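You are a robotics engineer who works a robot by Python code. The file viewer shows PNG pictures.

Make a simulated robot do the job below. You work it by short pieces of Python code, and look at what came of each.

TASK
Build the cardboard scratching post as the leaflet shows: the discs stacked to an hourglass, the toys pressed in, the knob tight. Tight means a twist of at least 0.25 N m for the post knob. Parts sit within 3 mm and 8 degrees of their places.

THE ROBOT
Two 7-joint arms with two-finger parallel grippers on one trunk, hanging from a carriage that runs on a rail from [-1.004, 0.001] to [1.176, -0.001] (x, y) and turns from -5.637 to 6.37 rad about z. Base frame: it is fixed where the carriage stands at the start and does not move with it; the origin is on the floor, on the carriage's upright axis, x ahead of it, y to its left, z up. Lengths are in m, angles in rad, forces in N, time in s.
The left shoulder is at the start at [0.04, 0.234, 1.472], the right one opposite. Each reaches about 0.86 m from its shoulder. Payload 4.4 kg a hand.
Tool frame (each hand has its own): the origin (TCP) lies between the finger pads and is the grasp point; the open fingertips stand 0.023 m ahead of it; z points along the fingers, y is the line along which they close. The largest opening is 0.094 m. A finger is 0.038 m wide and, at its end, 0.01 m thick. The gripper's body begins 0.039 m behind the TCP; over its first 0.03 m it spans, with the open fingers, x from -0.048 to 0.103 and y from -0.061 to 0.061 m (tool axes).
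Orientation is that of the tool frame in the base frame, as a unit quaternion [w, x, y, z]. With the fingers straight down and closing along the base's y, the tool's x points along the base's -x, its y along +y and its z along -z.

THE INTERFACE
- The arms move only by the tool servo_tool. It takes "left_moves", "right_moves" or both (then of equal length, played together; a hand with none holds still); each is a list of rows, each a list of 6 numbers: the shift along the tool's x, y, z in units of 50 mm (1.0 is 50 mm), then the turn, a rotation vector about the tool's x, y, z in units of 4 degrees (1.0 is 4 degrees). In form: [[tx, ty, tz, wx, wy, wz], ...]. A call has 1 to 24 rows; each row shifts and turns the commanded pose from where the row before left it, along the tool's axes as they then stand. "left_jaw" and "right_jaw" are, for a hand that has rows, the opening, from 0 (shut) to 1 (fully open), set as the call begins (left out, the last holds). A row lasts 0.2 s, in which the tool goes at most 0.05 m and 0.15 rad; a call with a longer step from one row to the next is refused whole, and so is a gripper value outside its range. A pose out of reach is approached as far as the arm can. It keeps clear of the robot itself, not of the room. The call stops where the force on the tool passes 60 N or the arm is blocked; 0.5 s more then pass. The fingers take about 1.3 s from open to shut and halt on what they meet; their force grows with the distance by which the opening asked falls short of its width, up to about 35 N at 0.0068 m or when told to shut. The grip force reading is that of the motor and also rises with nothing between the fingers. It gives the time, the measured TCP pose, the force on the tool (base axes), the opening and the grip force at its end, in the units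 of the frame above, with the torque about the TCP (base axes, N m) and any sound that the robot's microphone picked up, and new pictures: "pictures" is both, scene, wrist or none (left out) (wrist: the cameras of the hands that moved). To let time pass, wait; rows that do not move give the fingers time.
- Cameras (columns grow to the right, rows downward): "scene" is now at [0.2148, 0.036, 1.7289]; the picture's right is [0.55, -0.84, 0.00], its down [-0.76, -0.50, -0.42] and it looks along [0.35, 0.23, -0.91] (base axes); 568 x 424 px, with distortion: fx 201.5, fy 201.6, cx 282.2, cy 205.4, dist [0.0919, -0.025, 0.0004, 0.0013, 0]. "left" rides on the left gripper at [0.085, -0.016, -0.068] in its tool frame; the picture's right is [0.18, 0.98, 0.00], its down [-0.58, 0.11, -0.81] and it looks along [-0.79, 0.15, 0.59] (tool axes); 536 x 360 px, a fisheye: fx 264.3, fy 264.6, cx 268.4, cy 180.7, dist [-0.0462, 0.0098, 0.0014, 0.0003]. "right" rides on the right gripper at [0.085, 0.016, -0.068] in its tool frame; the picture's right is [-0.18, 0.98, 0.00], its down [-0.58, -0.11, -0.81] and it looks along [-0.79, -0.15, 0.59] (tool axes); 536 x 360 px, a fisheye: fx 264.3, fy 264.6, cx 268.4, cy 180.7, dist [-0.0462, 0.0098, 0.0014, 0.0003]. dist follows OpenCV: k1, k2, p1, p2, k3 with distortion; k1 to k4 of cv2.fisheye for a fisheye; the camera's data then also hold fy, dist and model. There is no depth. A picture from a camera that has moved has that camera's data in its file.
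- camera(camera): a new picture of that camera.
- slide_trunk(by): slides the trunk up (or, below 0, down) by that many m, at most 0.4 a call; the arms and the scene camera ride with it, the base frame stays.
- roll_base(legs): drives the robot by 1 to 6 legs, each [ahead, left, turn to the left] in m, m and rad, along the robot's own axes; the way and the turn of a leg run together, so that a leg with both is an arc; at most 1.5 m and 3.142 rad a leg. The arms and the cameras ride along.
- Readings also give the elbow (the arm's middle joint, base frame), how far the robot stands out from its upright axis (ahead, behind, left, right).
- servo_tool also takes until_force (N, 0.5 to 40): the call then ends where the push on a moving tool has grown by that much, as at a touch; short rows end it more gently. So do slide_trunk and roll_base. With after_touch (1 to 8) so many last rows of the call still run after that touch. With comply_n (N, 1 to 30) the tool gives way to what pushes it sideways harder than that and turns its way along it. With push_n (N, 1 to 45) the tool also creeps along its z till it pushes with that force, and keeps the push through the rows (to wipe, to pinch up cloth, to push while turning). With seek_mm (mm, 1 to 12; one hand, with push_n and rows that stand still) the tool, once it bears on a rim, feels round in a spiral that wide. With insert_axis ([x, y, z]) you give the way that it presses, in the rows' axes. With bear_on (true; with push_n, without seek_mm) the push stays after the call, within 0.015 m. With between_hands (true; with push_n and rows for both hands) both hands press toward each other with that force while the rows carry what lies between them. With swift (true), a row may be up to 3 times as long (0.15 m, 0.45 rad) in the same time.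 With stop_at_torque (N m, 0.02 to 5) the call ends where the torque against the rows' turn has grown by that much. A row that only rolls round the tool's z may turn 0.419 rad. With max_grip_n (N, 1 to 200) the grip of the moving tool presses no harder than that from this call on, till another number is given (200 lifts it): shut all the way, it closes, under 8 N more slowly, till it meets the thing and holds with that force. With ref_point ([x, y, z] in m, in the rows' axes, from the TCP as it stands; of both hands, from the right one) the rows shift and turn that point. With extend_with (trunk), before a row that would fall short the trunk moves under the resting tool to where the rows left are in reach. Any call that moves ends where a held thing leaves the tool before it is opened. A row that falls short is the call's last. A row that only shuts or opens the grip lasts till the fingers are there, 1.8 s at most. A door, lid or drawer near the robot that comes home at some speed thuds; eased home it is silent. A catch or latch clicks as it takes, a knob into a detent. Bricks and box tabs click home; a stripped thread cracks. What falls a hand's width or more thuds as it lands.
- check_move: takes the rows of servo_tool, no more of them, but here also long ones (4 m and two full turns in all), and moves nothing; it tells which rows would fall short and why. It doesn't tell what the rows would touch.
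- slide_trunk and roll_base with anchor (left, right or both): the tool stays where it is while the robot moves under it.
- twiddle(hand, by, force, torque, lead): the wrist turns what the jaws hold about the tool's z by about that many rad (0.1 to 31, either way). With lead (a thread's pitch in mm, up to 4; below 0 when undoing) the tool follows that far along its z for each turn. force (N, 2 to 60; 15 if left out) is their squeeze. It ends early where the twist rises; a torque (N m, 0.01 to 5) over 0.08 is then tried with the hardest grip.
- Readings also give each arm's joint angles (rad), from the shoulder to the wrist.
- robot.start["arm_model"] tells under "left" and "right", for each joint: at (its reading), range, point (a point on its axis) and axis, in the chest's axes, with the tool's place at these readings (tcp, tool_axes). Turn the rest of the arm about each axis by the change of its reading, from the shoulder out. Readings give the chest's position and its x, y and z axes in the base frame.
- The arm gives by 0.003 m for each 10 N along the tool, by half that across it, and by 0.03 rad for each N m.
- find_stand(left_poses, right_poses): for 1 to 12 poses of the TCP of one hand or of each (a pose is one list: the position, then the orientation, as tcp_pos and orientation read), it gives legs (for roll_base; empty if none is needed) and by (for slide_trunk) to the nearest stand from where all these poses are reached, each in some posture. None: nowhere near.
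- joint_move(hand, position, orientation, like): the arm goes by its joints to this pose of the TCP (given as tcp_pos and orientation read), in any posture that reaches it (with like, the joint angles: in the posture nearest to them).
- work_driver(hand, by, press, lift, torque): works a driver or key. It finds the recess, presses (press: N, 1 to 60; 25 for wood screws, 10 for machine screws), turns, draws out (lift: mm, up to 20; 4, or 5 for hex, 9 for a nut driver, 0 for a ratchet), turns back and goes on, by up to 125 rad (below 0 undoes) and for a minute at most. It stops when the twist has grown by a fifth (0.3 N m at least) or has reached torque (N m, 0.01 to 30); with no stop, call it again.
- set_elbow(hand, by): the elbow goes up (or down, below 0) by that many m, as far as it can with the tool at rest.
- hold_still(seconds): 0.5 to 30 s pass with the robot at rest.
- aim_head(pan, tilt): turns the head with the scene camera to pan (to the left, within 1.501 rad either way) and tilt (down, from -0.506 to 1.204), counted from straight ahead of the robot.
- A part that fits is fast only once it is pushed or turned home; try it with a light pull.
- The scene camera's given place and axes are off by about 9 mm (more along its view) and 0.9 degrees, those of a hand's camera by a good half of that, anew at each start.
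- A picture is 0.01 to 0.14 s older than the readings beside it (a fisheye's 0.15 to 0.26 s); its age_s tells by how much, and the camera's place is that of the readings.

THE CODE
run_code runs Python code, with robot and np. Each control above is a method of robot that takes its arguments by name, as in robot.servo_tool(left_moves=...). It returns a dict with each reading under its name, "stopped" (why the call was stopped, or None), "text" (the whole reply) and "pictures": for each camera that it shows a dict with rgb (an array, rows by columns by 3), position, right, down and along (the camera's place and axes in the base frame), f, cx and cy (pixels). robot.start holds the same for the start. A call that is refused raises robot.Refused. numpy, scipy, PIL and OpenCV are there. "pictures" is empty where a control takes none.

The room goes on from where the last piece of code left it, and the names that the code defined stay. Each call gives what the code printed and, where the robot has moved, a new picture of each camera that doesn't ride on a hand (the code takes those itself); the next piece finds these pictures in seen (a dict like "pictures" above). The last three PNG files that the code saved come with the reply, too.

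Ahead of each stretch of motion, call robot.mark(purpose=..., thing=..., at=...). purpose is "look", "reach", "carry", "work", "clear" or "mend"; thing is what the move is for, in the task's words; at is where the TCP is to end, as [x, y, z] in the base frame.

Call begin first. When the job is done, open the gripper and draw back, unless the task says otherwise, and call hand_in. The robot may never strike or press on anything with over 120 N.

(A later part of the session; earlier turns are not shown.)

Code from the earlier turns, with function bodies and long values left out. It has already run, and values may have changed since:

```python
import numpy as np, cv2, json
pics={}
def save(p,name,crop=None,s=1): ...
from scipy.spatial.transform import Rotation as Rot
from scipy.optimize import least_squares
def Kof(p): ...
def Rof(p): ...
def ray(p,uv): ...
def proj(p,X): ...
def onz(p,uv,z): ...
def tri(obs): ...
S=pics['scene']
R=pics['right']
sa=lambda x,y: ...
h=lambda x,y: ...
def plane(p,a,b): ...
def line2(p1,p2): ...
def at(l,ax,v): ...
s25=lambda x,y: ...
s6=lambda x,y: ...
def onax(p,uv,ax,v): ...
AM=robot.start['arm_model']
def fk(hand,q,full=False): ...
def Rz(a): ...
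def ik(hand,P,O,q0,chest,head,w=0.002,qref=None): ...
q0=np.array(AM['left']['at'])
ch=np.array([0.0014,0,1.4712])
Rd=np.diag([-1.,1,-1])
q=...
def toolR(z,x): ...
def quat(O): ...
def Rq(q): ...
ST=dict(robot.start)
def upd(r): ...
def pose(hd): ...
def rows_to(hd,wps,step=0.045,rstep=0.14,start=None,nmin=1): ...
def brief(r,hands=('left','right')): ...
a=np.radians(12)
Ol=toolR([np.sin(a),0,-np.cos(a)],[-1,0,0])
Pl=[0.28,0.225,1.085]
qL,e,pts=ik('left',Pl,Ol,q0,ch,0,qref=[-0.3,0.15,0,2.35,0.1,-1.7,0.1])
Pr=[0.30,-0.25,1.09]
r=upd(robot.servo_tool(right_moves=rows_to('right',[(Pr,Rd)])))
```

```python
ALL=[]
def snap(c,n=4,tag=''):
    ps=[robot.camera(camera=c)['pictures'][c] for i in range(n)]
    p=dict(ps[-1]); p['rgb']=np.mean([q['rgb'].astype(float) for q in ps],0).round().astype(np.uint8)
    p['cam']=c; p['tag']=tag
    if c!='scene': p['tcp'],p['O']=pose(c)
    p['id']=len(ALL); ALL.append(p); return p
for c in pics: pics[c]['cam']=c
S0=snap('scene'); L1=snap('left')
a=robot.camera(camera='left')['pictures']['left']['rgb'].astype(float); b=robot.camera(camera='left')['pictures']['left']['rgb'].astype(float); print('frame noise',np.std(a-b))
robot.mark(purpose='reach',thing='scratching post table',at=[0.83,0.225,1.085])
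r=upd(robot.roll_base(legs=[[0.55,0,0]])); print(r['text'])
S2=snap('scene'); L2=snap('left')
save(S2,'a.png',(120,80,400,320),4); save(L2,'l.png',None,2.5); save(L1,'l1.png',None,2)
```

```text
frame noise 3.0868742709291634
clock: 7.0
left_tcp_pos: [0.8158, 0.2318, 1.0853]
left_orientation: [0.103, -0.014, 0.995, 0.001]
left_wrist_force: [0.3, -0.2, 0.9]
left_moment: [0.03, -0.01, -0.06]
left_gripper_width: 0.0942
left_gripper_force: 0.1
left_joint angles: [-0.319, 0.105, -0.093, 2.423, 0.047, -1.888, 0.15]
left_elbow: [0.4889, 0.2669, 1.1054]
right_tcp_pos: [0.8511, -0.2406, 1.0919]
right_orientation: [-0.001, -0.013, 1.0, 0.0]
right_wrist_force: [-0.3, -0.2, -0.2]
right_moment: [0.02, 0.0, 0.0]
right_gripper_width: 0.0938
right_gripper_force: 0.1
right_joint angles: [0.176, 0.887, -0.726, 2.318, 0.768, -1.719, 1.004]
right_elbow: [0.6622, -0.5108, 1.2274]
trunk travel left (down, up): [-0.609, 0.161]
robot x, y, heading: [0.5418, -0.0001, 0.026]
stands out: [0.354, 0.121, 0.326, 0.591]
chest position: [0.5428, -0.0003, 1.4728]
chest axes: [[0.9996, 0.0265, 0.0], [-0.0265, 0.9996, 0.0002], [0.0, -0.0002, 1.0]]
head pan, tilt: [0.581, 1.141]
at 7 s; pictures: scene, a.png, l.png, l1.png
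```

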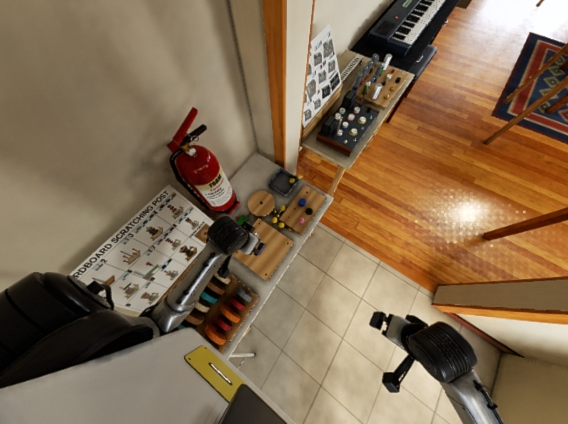

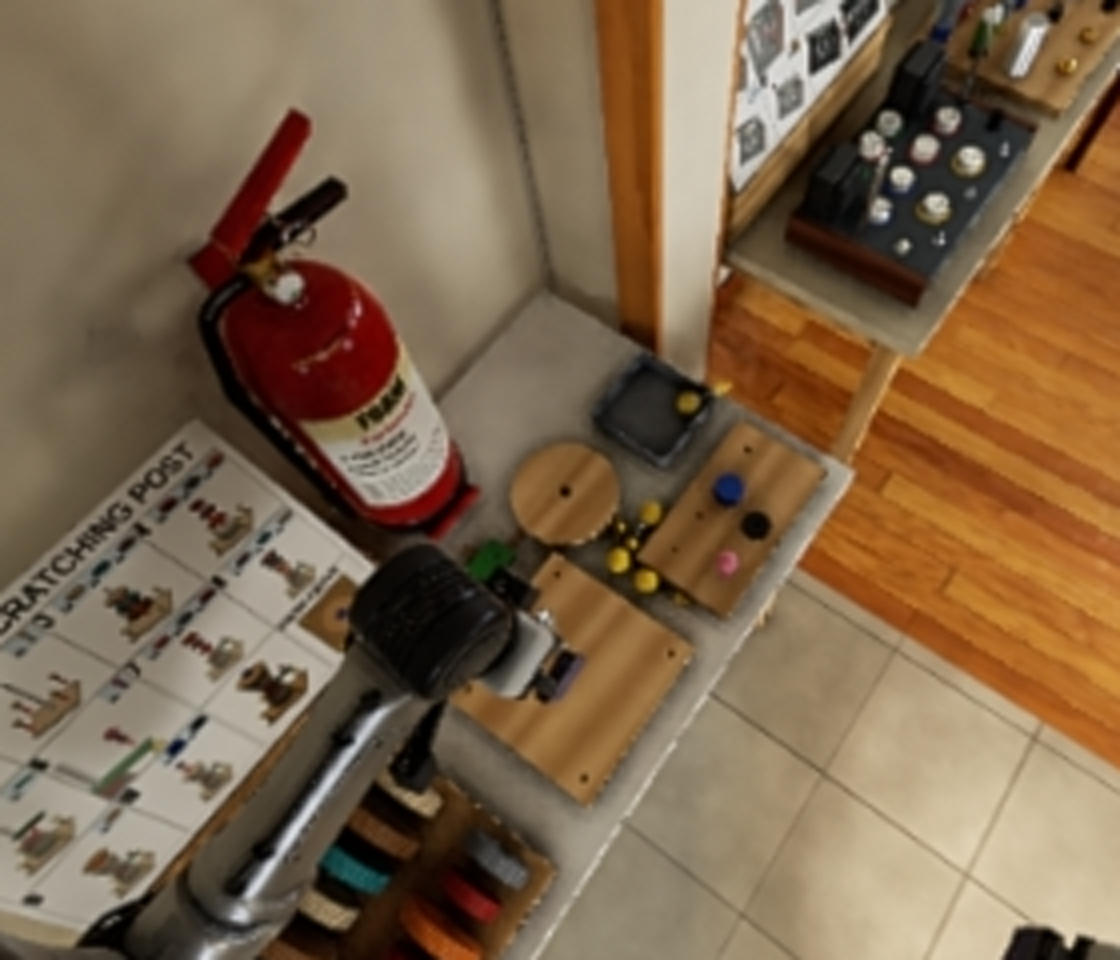

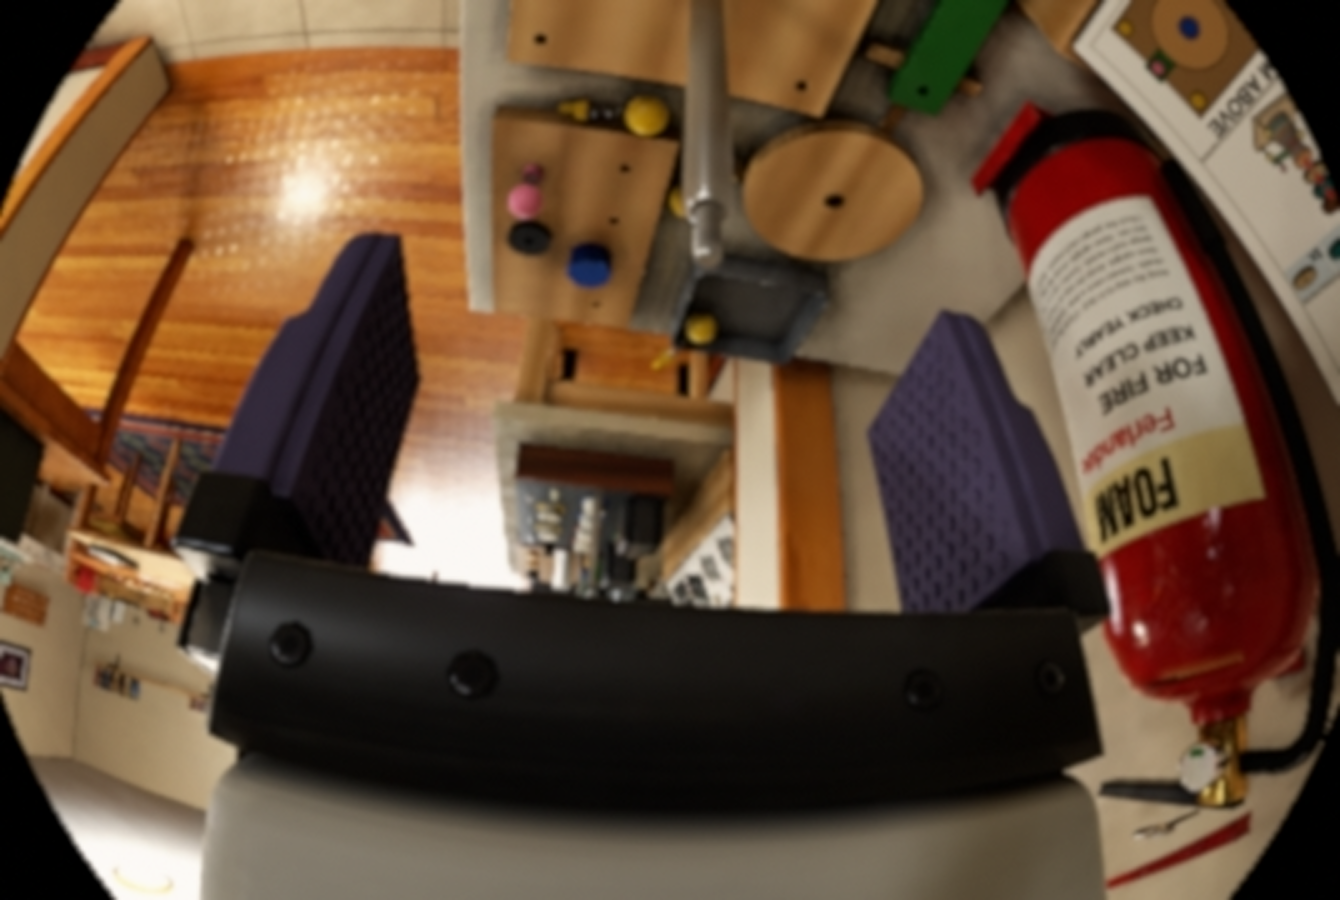

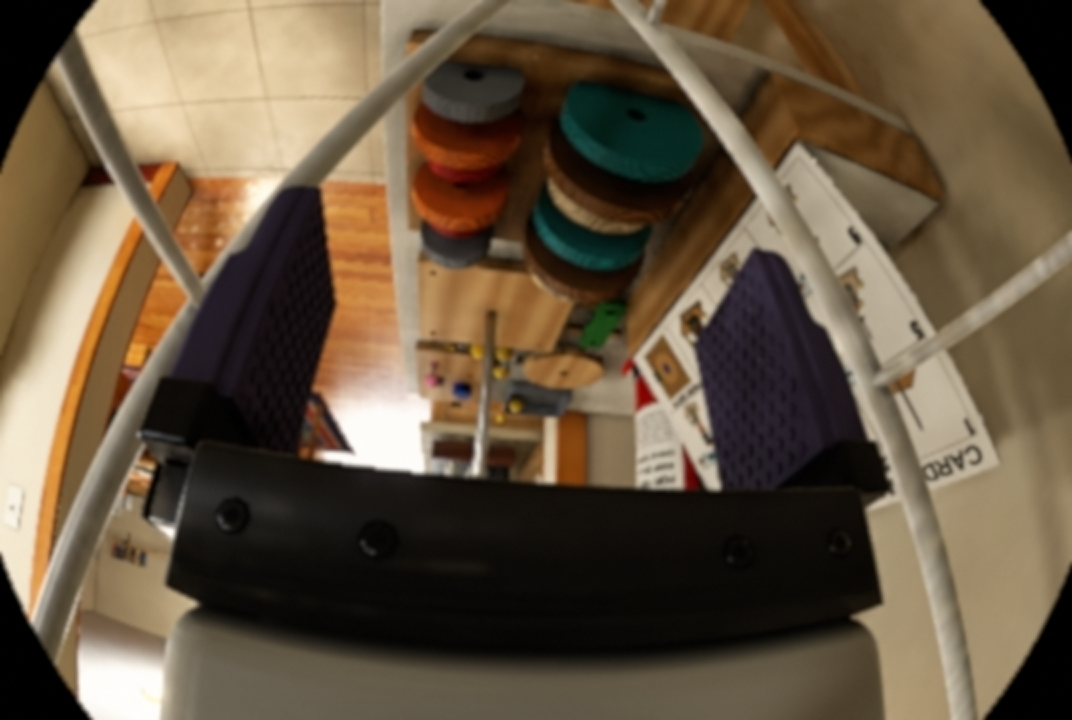

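```python
def sc(x,y,s,o=(0,0)): return (o[0]+(x+.5)/s-.5,o[1]+(y+.5)/s-.5)
print('rod top',tri([(L2,sc(708,252,2.5)),(R,h(970,440))]), tri([(L2,sc(708,252,2.5)),(S,sa(772,328))]))
o=(120,80)
print('ext lever tip',tri([(S2,sc(298,115,4,o)),(S0,s25(713,50))]))
print('ext handle tip',tri([(S2,sc(340,187,4,o)),(S0,s25(716,106)),(L2,sc(1105,790,2.5))]))
print('ext foot',tri([(S2,sc(479,490,4,o)),(L2,sc(976,187,2.5))]))
print('round hole',tri([(S2,sc(565,491,4,o)),(L2,sc(834,201,2.5)),(S0,sa(703,328))]))
print('hole c',tri([(S2,sc(671,654,4,o)),(L2,sc(541,39,2.5))]))
print('hole d',tri([(S2,sc(557,571,4,o)),(L2,sc(801,86,2.5)),(S0,sa(703,406))]))
print('jamb',onz(S2,sc(660,345,4,o),0.72),onz(S2,sc(712,380,4,o),0.72))
```

```text
rod top (array([0.8587, 0.2495, 1.0043]), [array([ 0.2, -0.5]), array([-0.1,  0.2])]) (array([1.0822, 0.309 , 0.8022]), [array([1.7, 2.5]), array([0.3, 1. ])])
ext lever tip (array([1.0369, 0.5623, 1.2868]), [array([-1.2, -1.4]), array([0.6, 1.4])])
ext handle tip (array([1.0489, 0.5758, 1.2007]), [array([-1.6, -1. ]), array([-2. ,  2.9]), array([-7.1,  3.7])])
ext foot (array([1.0181, 0.5267, 0.7044]), [array([-1.5, -0.1]), array([-3.5, -0.1])])
round hole (array([1.0743, 0.4046, 0.7431]), [array([-0.2,  0.5]), array([-3.5,  8.8]), array([-1.8,  2.5])])
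hole c (array([0.9783, 0.1606, 0.7041]), [array([0.5, 1.5]), array([2.8, 2.7])])
hole d (array([0.972 , 0.3408, 0.7459]), [array([-0.5,  1.4]), array([-2.3, 11.1]), array([-1.3,  2.2])])
jamb [1.3607 0.444  0.72  ] [1.3533 0.3456 0.72  ]
at 7 s; pictures: none, as the robot has not moved
```

```python
robot.mark(purpose='reach',thing='scratching post table',at=[0.725,0.28,1.085])
r=upd(robot.roll_base(legs=[[0.41,0,0],[0,0,np.pi/2-0.026]])); print(r['text'])
robot.mark(purpose='look',thing='scratching post parts',at=[float(v) for v in ST['left_tcp_pos']])
r=upd(robot.aim_head(pan=0.0,tilt=1.204))
S3=snap('scene',8); L3=snap('left',8); R3=snap('right',8)
save(S3,'a.png',(140,110,420,330),4.5); save(L3,'l.png',None,2.5); save(R3,'r.png',None,2.5)
```

```text
clock: 13.1
left_tcp_pos: [0.7243, 0.2823, 1.0854]
left_orientation: [0.074, -0.699, 0.707, 0.073]
left_wrist_force: [-0.1, -0.1, -1.0]
left_moment: [0.0, -0.02, -0.01]
left_gripper_width: 0.0942
left_gripper_force: 0.1
left_joint angles: [-0.319, 0.105, -0.093, 2.423, 0.047, -1.887, 0.15]
left_elbow: [0.6776, -0.045, 1.1097]
right_tcp_pos: [1.1981, 0.2969, 1.092]
right_orientation: [-0.001, -0.703, 0.711, 0.001]
right_wrist_force: [-0.2, 0.3, 0.2]
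right_moment: [-0.02, 0.02, 0.01]
right_gripper_width: 0.0938
right_gripper_force: 0.0
right_joint angles: [0.178, 0.885, -0.726, 2.318, 0.768, -1.721, 1.004]
right_elbow: [1.458, 0.1003, 1.2293]
trunk travel left (down, up): [-0.609, 0.161]
robot x, y, heading: [0.9471, -0.0041, 1.558]
stands out: [0.354, 0.121, 0.326, 0.591]
chest position: [0.9474, 0.0004, 1.4723]
chest axes: [[0.0126, 0.9999, 0.0], [-0.9999, 0.0126, 0.0001], [0.0001, 0.0, 1.0]]
head pan, tilt: [0.581, 1.141]
at 14 s; pictures: scene, a.png, l.png, r.png
```

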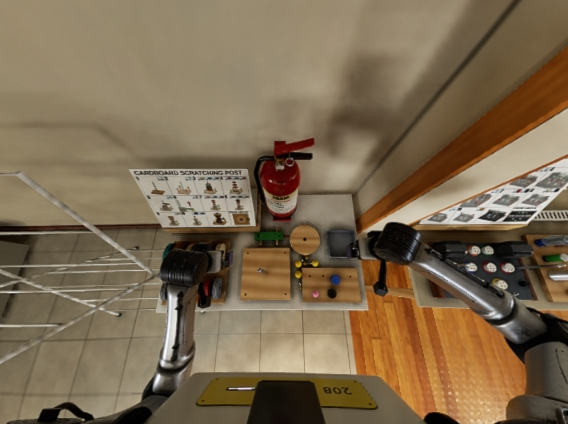

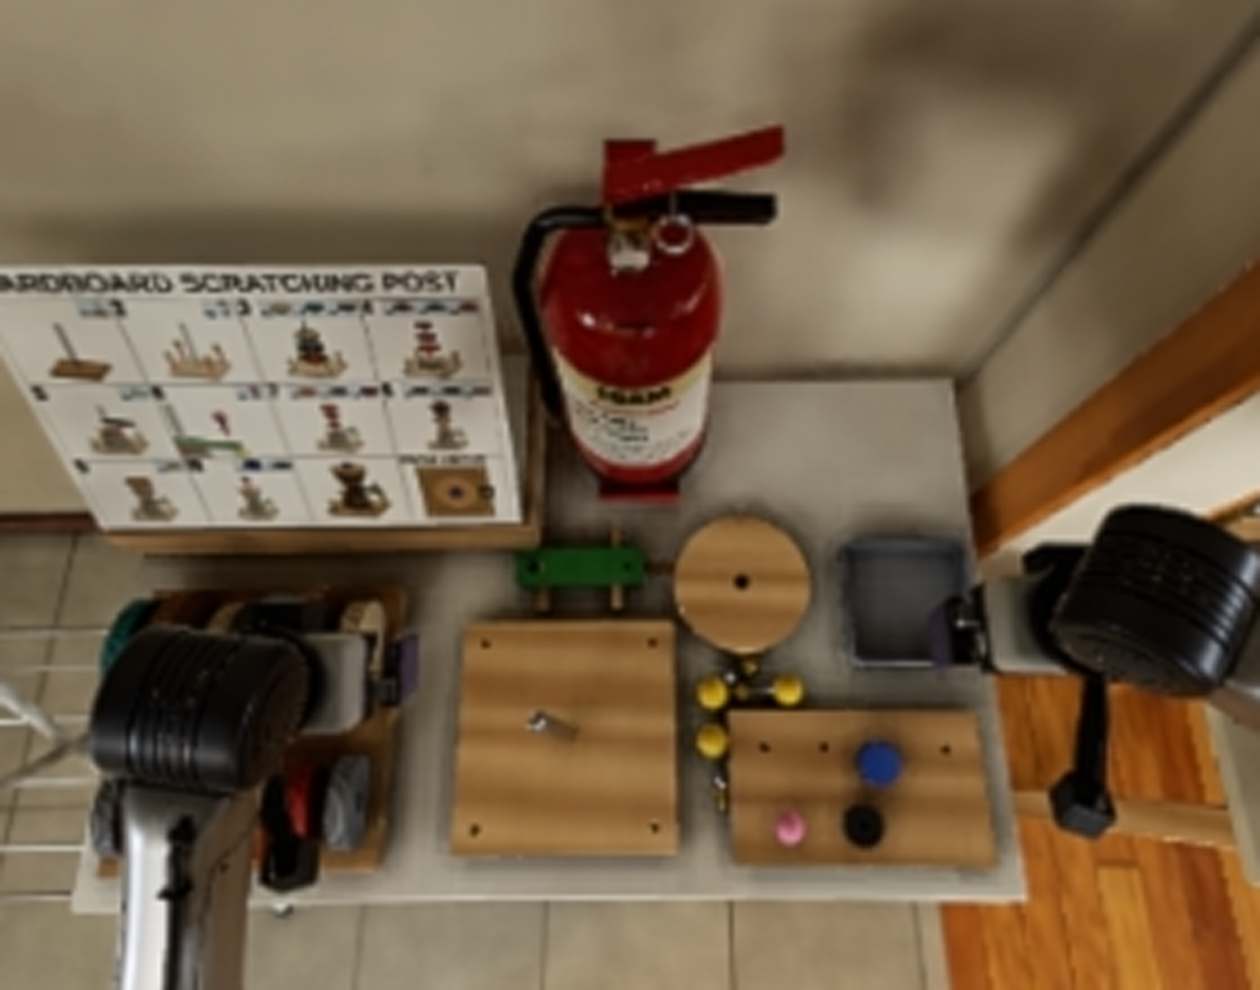

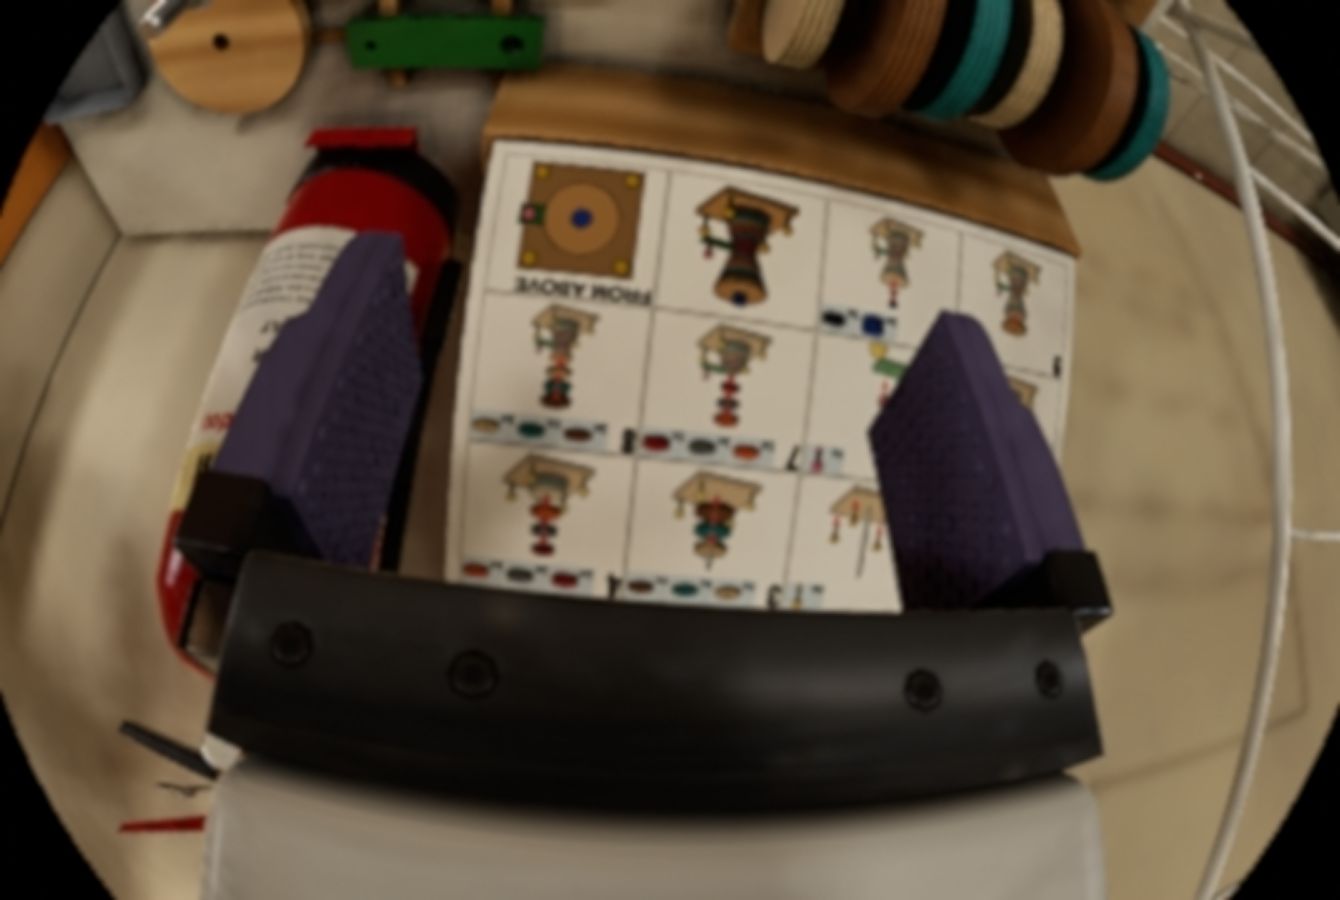

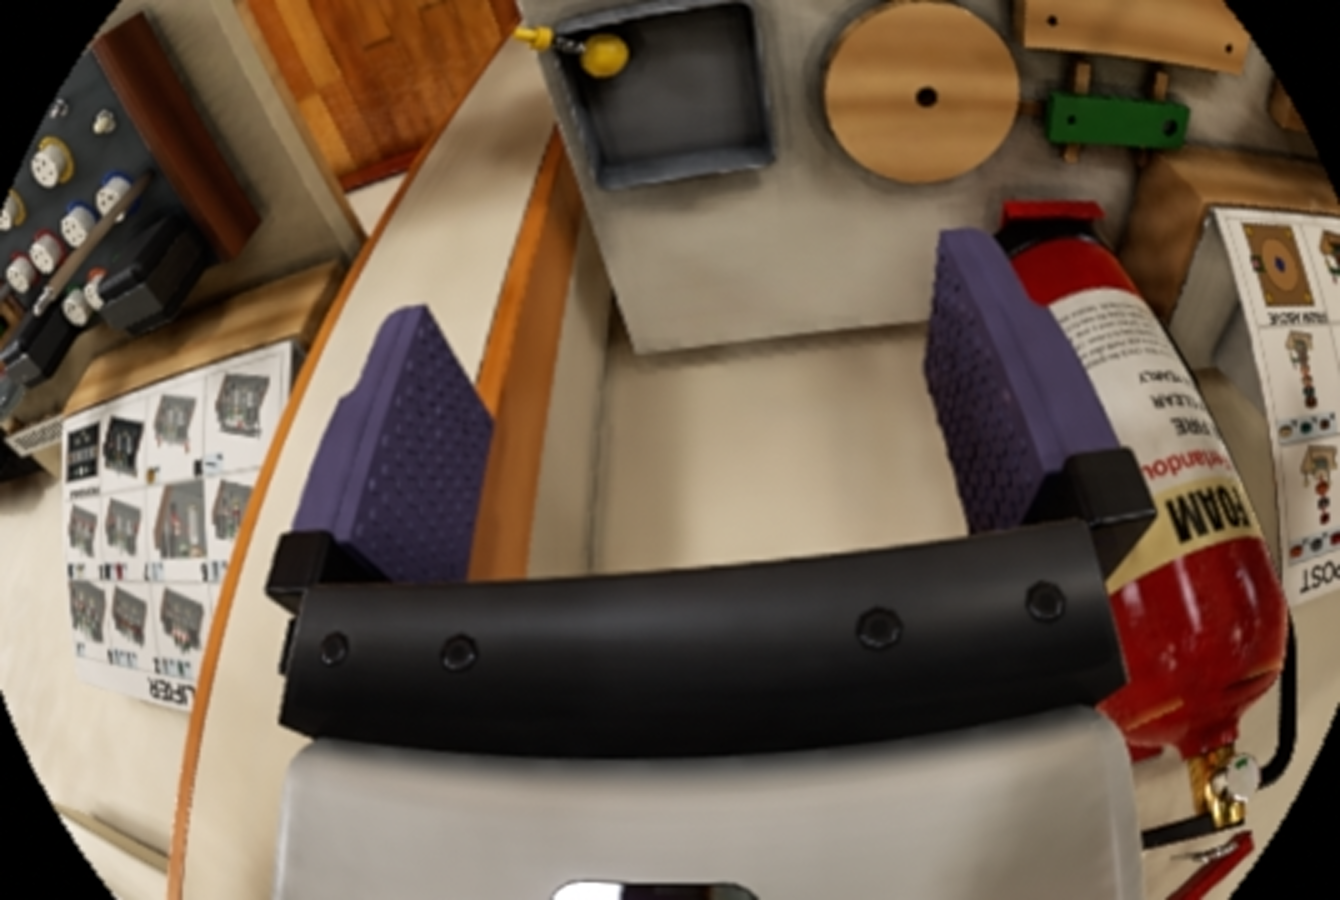

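```python
o3=(140,110)
TR,e=tri([(S3,sc(485,266,4.5,o3)),(S2,sc(197,421,4,(120,80))),(S0,sa(420,138))]); print(TR,e)
BR,e=tri([(S3,sc(521,522,4.5,o3)),(L3,sc(494,141,2.5)),(R3,sc(1208,208,2.5))]); print(BR,e)
BL,e=tri([(S3,sc(102,528,4.5,o3)),(L3,sc(1078,260,2.5)),(L1,h(800,143))]); print(BL,e)
def rect(p,O0,ex,ey,W,H,res):
    u,v=np.meshgrid(np.arange(int(W/res))*res,np.arange(int(H/res))*res)
    X=O0+u[...,None]*ex+v[...,None]*ey
    uv=proj(p,X).astype(np.float32)
    return cv2.remap(p['rgb'],uv[...,0],uv[...,1],cv2.INTER_CUBIC)
ex=np.array([1.,0,0]); ey=BR-TR; ey[0]=0; Hh=np.linalg.norm(ey); ey/=Hh; print(Hh,ey)
LO=TR-ex*0.48-ey*0.02
save(rect(L3,LO,ex,ey,0.52,Hh+0.04,0.0004),'l.png')
```

```text
[0.8321 0.5973 1.0923] [array([0.8, 2.7]), array([-2.4, -1.6]), array([-0.3,  0.2])]
[0.8216 0.4618 0.8071] [array([-1.2,  2.8]), array([-0.3,  3.5]), array([-3.3,  3. ])]
[0.3969 0.4612 0.8087] [array([-2.5,  3.3]), array([-7. ,  2.4]), array([ 1.6, -0.4])]
0.3157900557463707 [ 0.     -0.4292 -0.9032]
at 14 s; pictures: l.png
```

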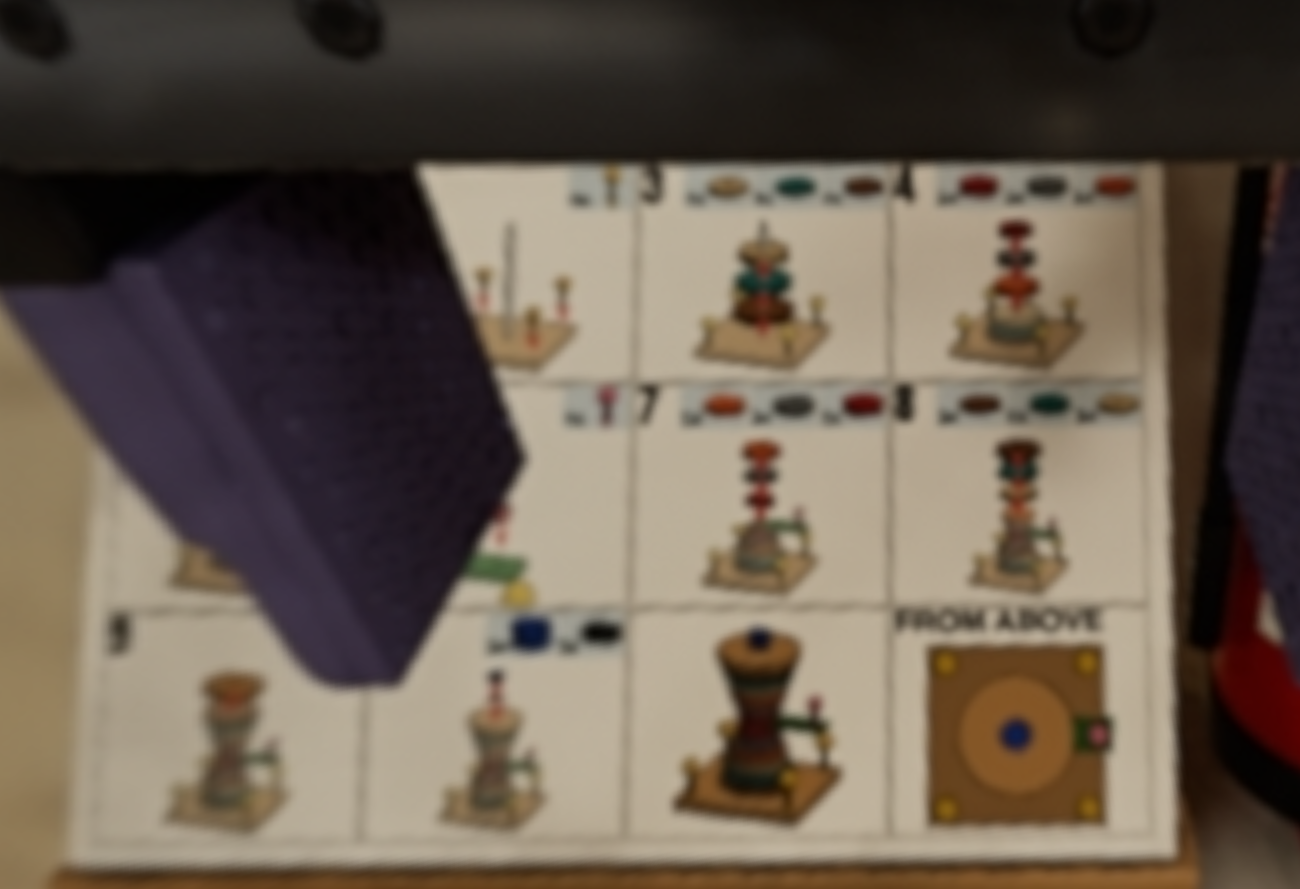

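```python
def jac(hand,q):
    P,O,pts,axs=fk(hand,q,True)
    return P,O,np.vstack([np.cross(axs,P-pts).T,axs.T])
def follow(hand,q,P1,O1,n=40,W=np.ones(7)):
    q=np.array(q,float); P0,O0=fk(hand,q); rv=Rot.from_matrix(O1@O0.T).as_rotvec(); out=[]
    for s in np.linspace(0,1,n+1)[1:]:
        Pt=P0+(P1-P0)*s; Ot=Rot.from_rotvec(rv*s).as_matrix()@O0
        for it in range(3):
            P,O,J=jac(hand,q); e=np.r_[Pt-P,Rot.from_matrix(Ot@O.T).as_rotvec()]
            q=q+W*(np.linalg.pinv(J*W)@e)
        out.append(q.copy())
    return np.array(out)
qq=follow('right',AM['right']['at'],np.array([0.3,-0.25,1.09])-ch,Rd); print(qq[-1],fk('right',qq[-1],True)[2][3]+ch)
def chest():
    ax=np.array(ST['chest axes']); return np.array(ST['chest position']),np.arctan2(ax[0][1],ax[0][0])
def sim(hd,wps,q=None,dz=0,pr=True):
    c,hh=chest(); c=c+[0,0,dz]; q=np.array(ST[hd+'_joint angles'] if q is None else q); lo,hi=np.array(AM[hd]['range']).T
    for w in wps:
        qs=follow(hd,q,Rz(-hh)@(np.array(w[0])-c),Rz(-hh)@w[1],20); q=qs[-1]
        E=np.array([fk(hd,x,True)[2][3] for x in qs])@Rz(hh).T+c
        if pr: print('q',np.round(q,2),'margin %.2f'%np.min(np.minimum(qs-lo,hi-qs)),'elbow',np.round(E[-1],3),'xrange',np.round([E[:,0].min(),E[:,0].max()],3),'zmin %.3f'%E[:,2].min())
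    return q
def down(pitch=0,yaw=0,roll=0):
    # fingers down, camera toward the robot (-y); pitch>0 points the fingers toward +y; yaw about base z; roll>0 points toward +x
    O=np.array([[0,-1,0],[-1,0,0],[0,0,-1.]])
    return Rz(np.radians(yaw))@Rot.from_rotvec([0,-np.radians(roll),0]).as_matrix()@Rot.from_rotvec([np.radians(pitch),0,0]).as_matrix()@O
print(down(22))
sim('left',[([0.56,0.44,1.03],down(24,8))])
```

```text
[ 0.173   0.8943 -0.7276  2.3216  0.7686 -1.7123  1.0063] [ 0.1075 -0.5134  1.2283]
[[ 0.     -1.      0.    ]
 [-0.9272  0.      0.3746]
 [-0.3746  0.     -0.9272]]
q [-0.05  0.26  0.21  1.88  0.26 -1.45  0.03] margin 0.11 elbow [0.613 0.058 1.111] xrange [0.613 0.672] zmin 1.106
at 14 s; pictures: none, as the robot has not moved
```

```python
def mv(hd,wps,jaw=None,step=0.045,rstep=0.14,pr=True,**kw):
    rows=rows_to(hd,wps,step,rstep)
    a={hd+'_moves':rows}
    if jaw is not None: a[hd+'_jaw']=float(np.clip(jaw,0,1))
    r=upd(robot.servo_tool(**a,**kw))
    if pr: brief(r,(hd,))
    return r
P=[0.56,0.44,1.03]
robot.mark(purpose='look',thing='leaflet',at=P)
mv('left',[(P,down(24,0))])
L4=snap('left',12); S4=snap('scene',8)
save(rect(L4,LO,ex,ey,0.52,Hh+0.04,0.0004),'l.png'); save(L4['rgb'][::-1,::-1],'l2.png',(0,100,536,360),3)
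save(S4,'a.png',(150,215,380,320),6)
```

```text
t 16.1 stopped None
left [0.5578, 0.4402, 1.0304] [-0.149, 0.692, -0.691, -0.144] F [0.7, 0.2, 0.9] M [0.04, 0.03, 0.03] w 0.0942 0.0 q [-0.052, 0.305, 0.199, 1.862, 0.363, -1.44, -0.079] elb [0.596, 0.0586, 1.1177]
at 16 s; pictures: scene, l.png, l2.png, a.png
```

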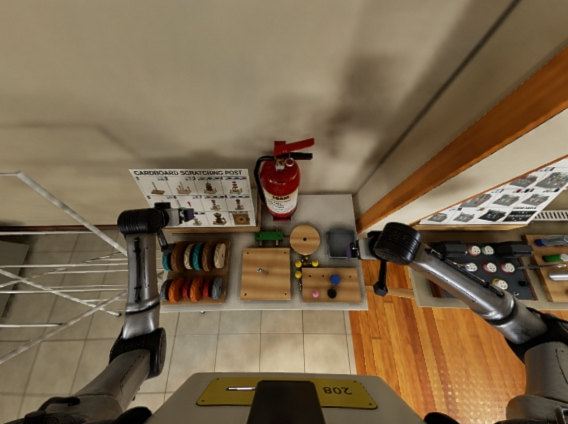

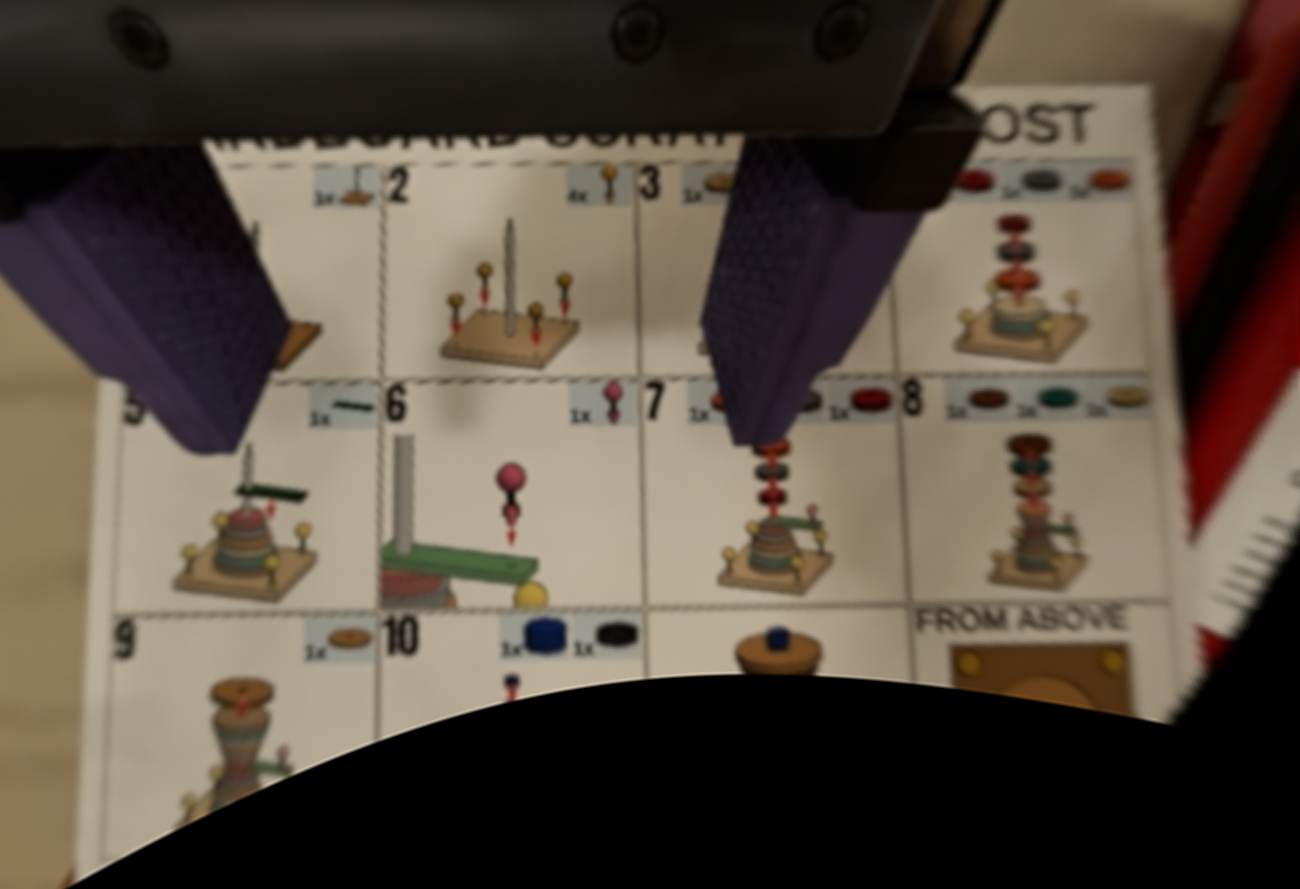

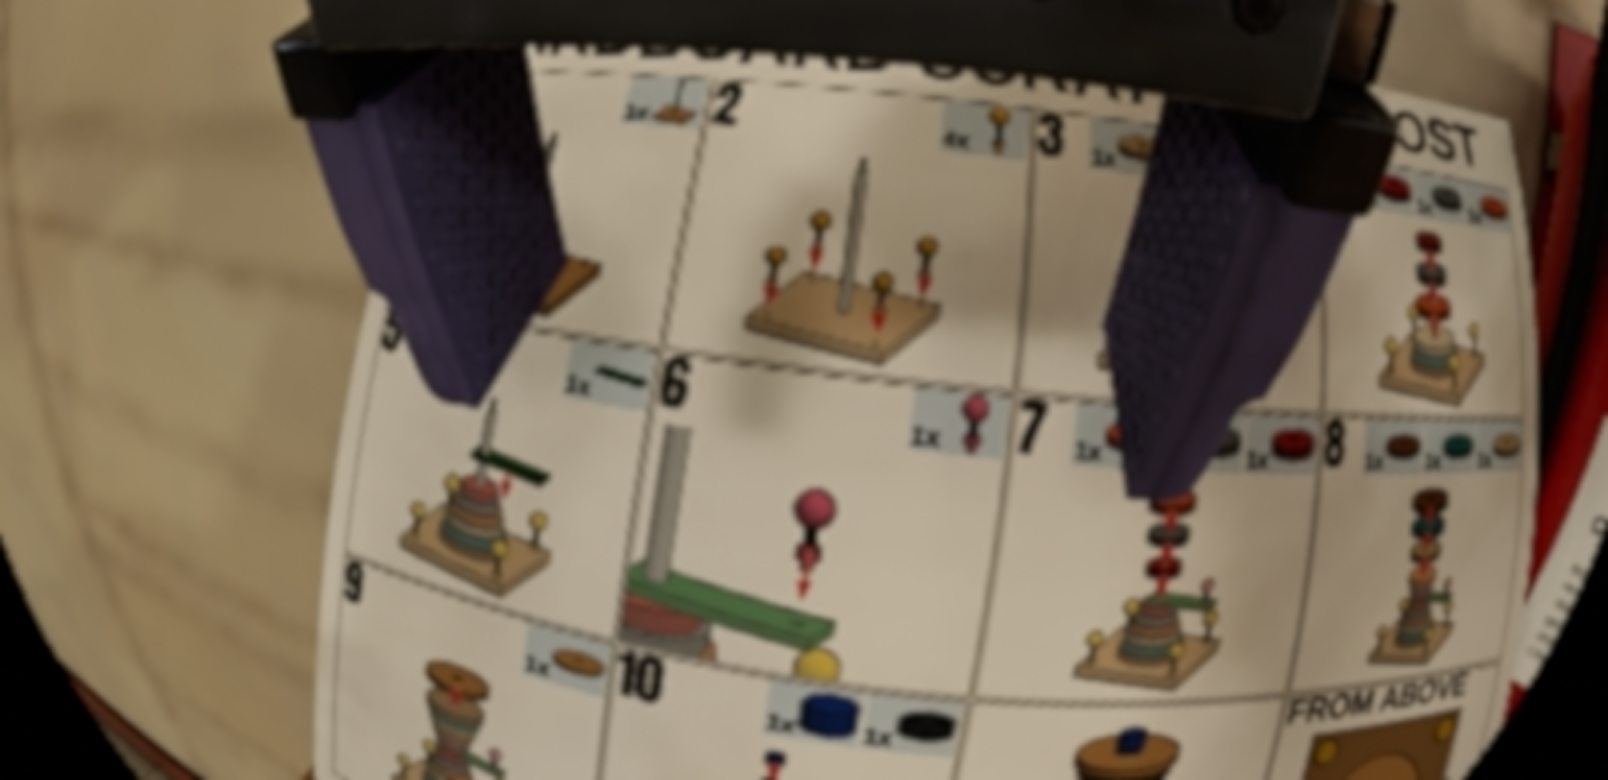

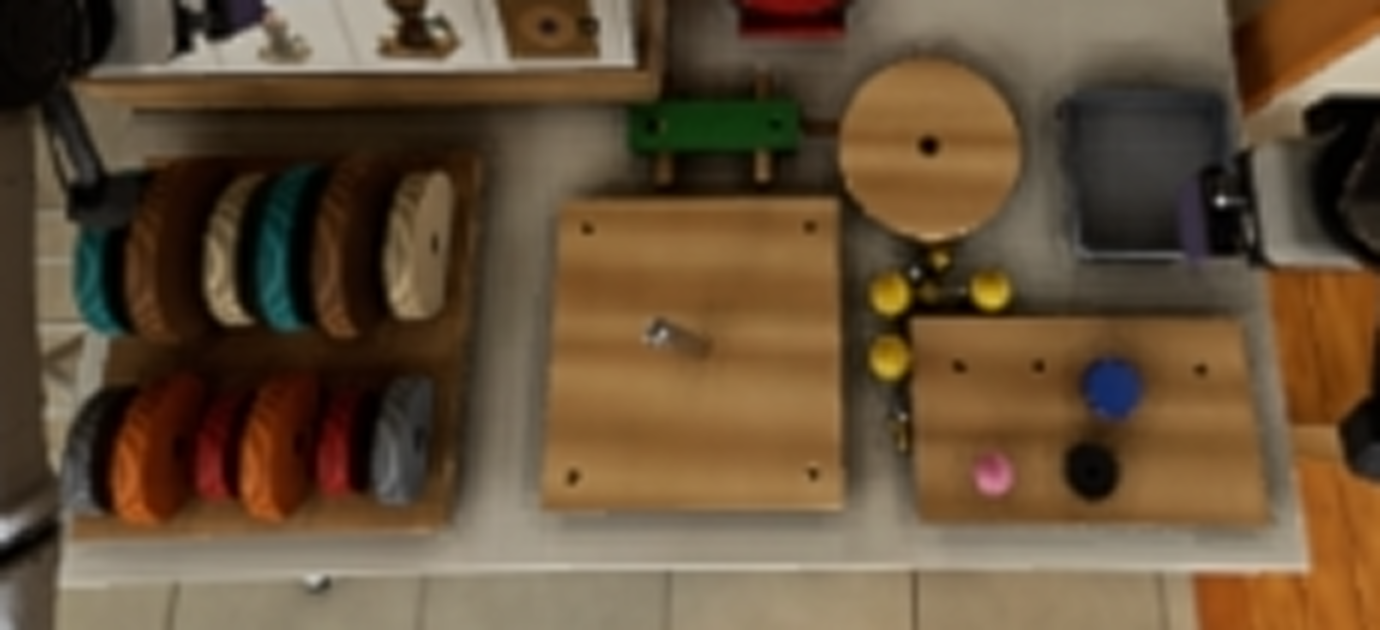

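```python
o4=(150,215); s4=lambda x,y: sc(x,y,6,o4)
for n,uv,z in [('FL',(573,476),.745),('FR',(812,472),.745),('BL',(587,230),.745),('BR',(810,227),.745),('A',(890,357),.74),('Af',(902,445),.73),('B',(890,293),.74),('Bf',(937,260),.73),('C',(990,290),.74),('Cf',(925,293),.73),('round',(928,145),.76),('g1',(652,125),.76),('g2',(777,124),.76),('pink',(993,473),.79),('blue',(1112,388),.765),('black',(1090,470),.755),('brown2',(335,250),.84),('brown1',(145,250),.84),('rodtop',(655,332),1.0),('rodbase',(702,345),.745)]:
    print(n,onz(S4,s4(*uv),z))
def tool(az,tilt,cam='top'):
    """fingers point toward azimuth az, tilt from straight down; camera on top or under"""
    a=np.radians(az); t=np.radians(tilt); hdir=np.array([np.cos(a),np.sin(a),0])
    z=hdir*np.sin(t)-np.array([0,0,1])*np.cos(t); x=hdir*np.cos(t)+np.array([0,0,1])*np.sin(t)
    return toolR(z,x if cam=='top' else -x)
q=sim('right',[([1.085,0.27,1.02],tool(180,42))])
q=sim('right',[([1.085,0.28,0.745],tool(180,45))],q,dz=-0.12)
q=sim('right',[([1.085,0.28,0.86],tool(180,45)),([0.955,0.34,0.85],tool(130,45,'under')),([0.955,0.34,0.80],tool(130,45,'under'))],q,dz=-0.12)
q=sim('left',[([0.60,0.27,1.07],down(0))])
```

```text
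FL [0.7864 0.1847 0.745 ]
FR [0.9613 0.1844 0.745 ]
BL [0.7864 0.3592 0.745 ]
BR [0.963  0.3589 0.745 ]
A [1.0225 0.2624 0.74  ]
Af [1.0294 0.2014 0.73  ]
B [1.0246 0.3089 0.74  ]
Bf [1.0639 0.3345 0.73  ]
C [1.1026 0.3107 0.74  ]
Cf [1.0529 0.3096 0.73  ]
round [1.0585 0.42   0.76  ]
g1 [0.8366 0.4389 0.76  ]
g2 [0.9375 0.4383 0.76  ]
pink [1.0872 0.1847 0.79  ]
blue [1.1824 0.2397 0.765 ]
black [1.1624 0.1854 0.755 ]
brown2 [0.6265 0.3359 0.84  ]
brown1 [0.4966 0.3396 0.84  ]
rodtop [0.8706 0.266  1.    ]
rodbase [0.8789 0.2723 0.745 ]
q [-0.26  0.44 -0.32  2.1   0.97 -1.35  2.  ] margin 0.21 elbow [ 1.332 -0.026  1.134] xrange [1.332 1.455] zmin 1.134
q [-0.19  0.33 -0.37  1.53  1.09 -1.1   1.56] margin 0.44 elbow [ 1.292 -0.003  0.995] xrange [1.292 1.331] zmin 0.995
q [-0.25  0.42 -0.33  1.94  1.04 -1.27  1.87] margin 0.58 elbow [ 1.324 -0.021  1.009] xrange [1.294 1.324] zmin 0.996
q [ 0.19  0.45 -1.17  1.86 -0.09 -0.84  0.64] margin 0.53 elbow [1.321 0.113 1.011] xrange [1.321 1.329] zmin 1.006
q [ 0.16  0.41 -1.17  1.69 -0.15 -0.7   0.66] margin 0.66 elbow [1.306 0.105 1.004] xrange [1.306 1.32 ] zmin 1.004
q [-0.33  0.31  0.22  2.29  0.39 -1.99  0.06] margin 0.02 elbow [ 0.592 -0.039  1.127] xrange [0.591 0.595] zmin 1.116
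at 16 s; pictures: none, as the robot has not moved
```

```python
def resample(hd,wps,n=None,step=0.045,rstep=0.14):
    return rows_to(hd,wps,step,rstep)
def mv2(lw,rw,lj=None,rj=None,step=0.045,rstep=0.14,**kw):
    a=rows_to('left',lw,step,rstep); b=rows_to('right',rw,step,rstep); n=max(len(a),len(b))
    if len(lw)==1: a=rows_to('left',lw,step,rstep,nmin=n)
    if len(rw)==1: b=rows_to('right',rw,step,rstep,nmin=n)
    a+= [[0.]*6]*(n-len(a)); b+=[[0.]*6]*(n-len(b))
    k=dict(left_moves=a,right_moves=b)
    if lj is not None: k['left_jaw']=lj
    if rj is not None: k['right_jaw']=rj
    r=upd(robot.servo_tool(**k,**kw)); brief(r); return r
robot.mark(purpose='reach',thing='yellow spring toy',at=[1.085,0.28,1.02])
mv2([([0.60,0.29,1.07],down(8))],[([1.085,0.28,1.02],tool(180,42))])
R5=snap('right',8); L5=snap('left',8); S5=snap('scene',8)
save(R5,'r.png',(0,0,536,260),3); save(L5,'l.png',(0,0,536,260),3); save(S5,'a.png',(130,180,430,330),5)
```

```text
t 19.1 stopped None
left [0.6056, 0.2894, 1.0687] [0.048, -0.705, 0.705, 0.051] F [0.1, -0.2, -0.2] M [-0.04, 0.01, 0.03] w 0.0942 0.0 q [-0.33, 0.286, 0.213, 2.292, 0.356, -1.847, 0.047] elb [0.5994, -0.0425, 1.1213]
right [1.0847, 0.2814, 1.018] [-0.358, -0.001, 0.934, -0.001] F [0.0, 1.1, 0.1] M [-0.02, 0.0, 0.0] w 0.0938 0.1 q [-0.232, 0.431, -0.321, 2.066, 0.983, -1.363, 1.995] elb [1.3281, -0.0151, 1.1321]
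at 19 s; pictures: scene, r.png, l.png, a.png
```

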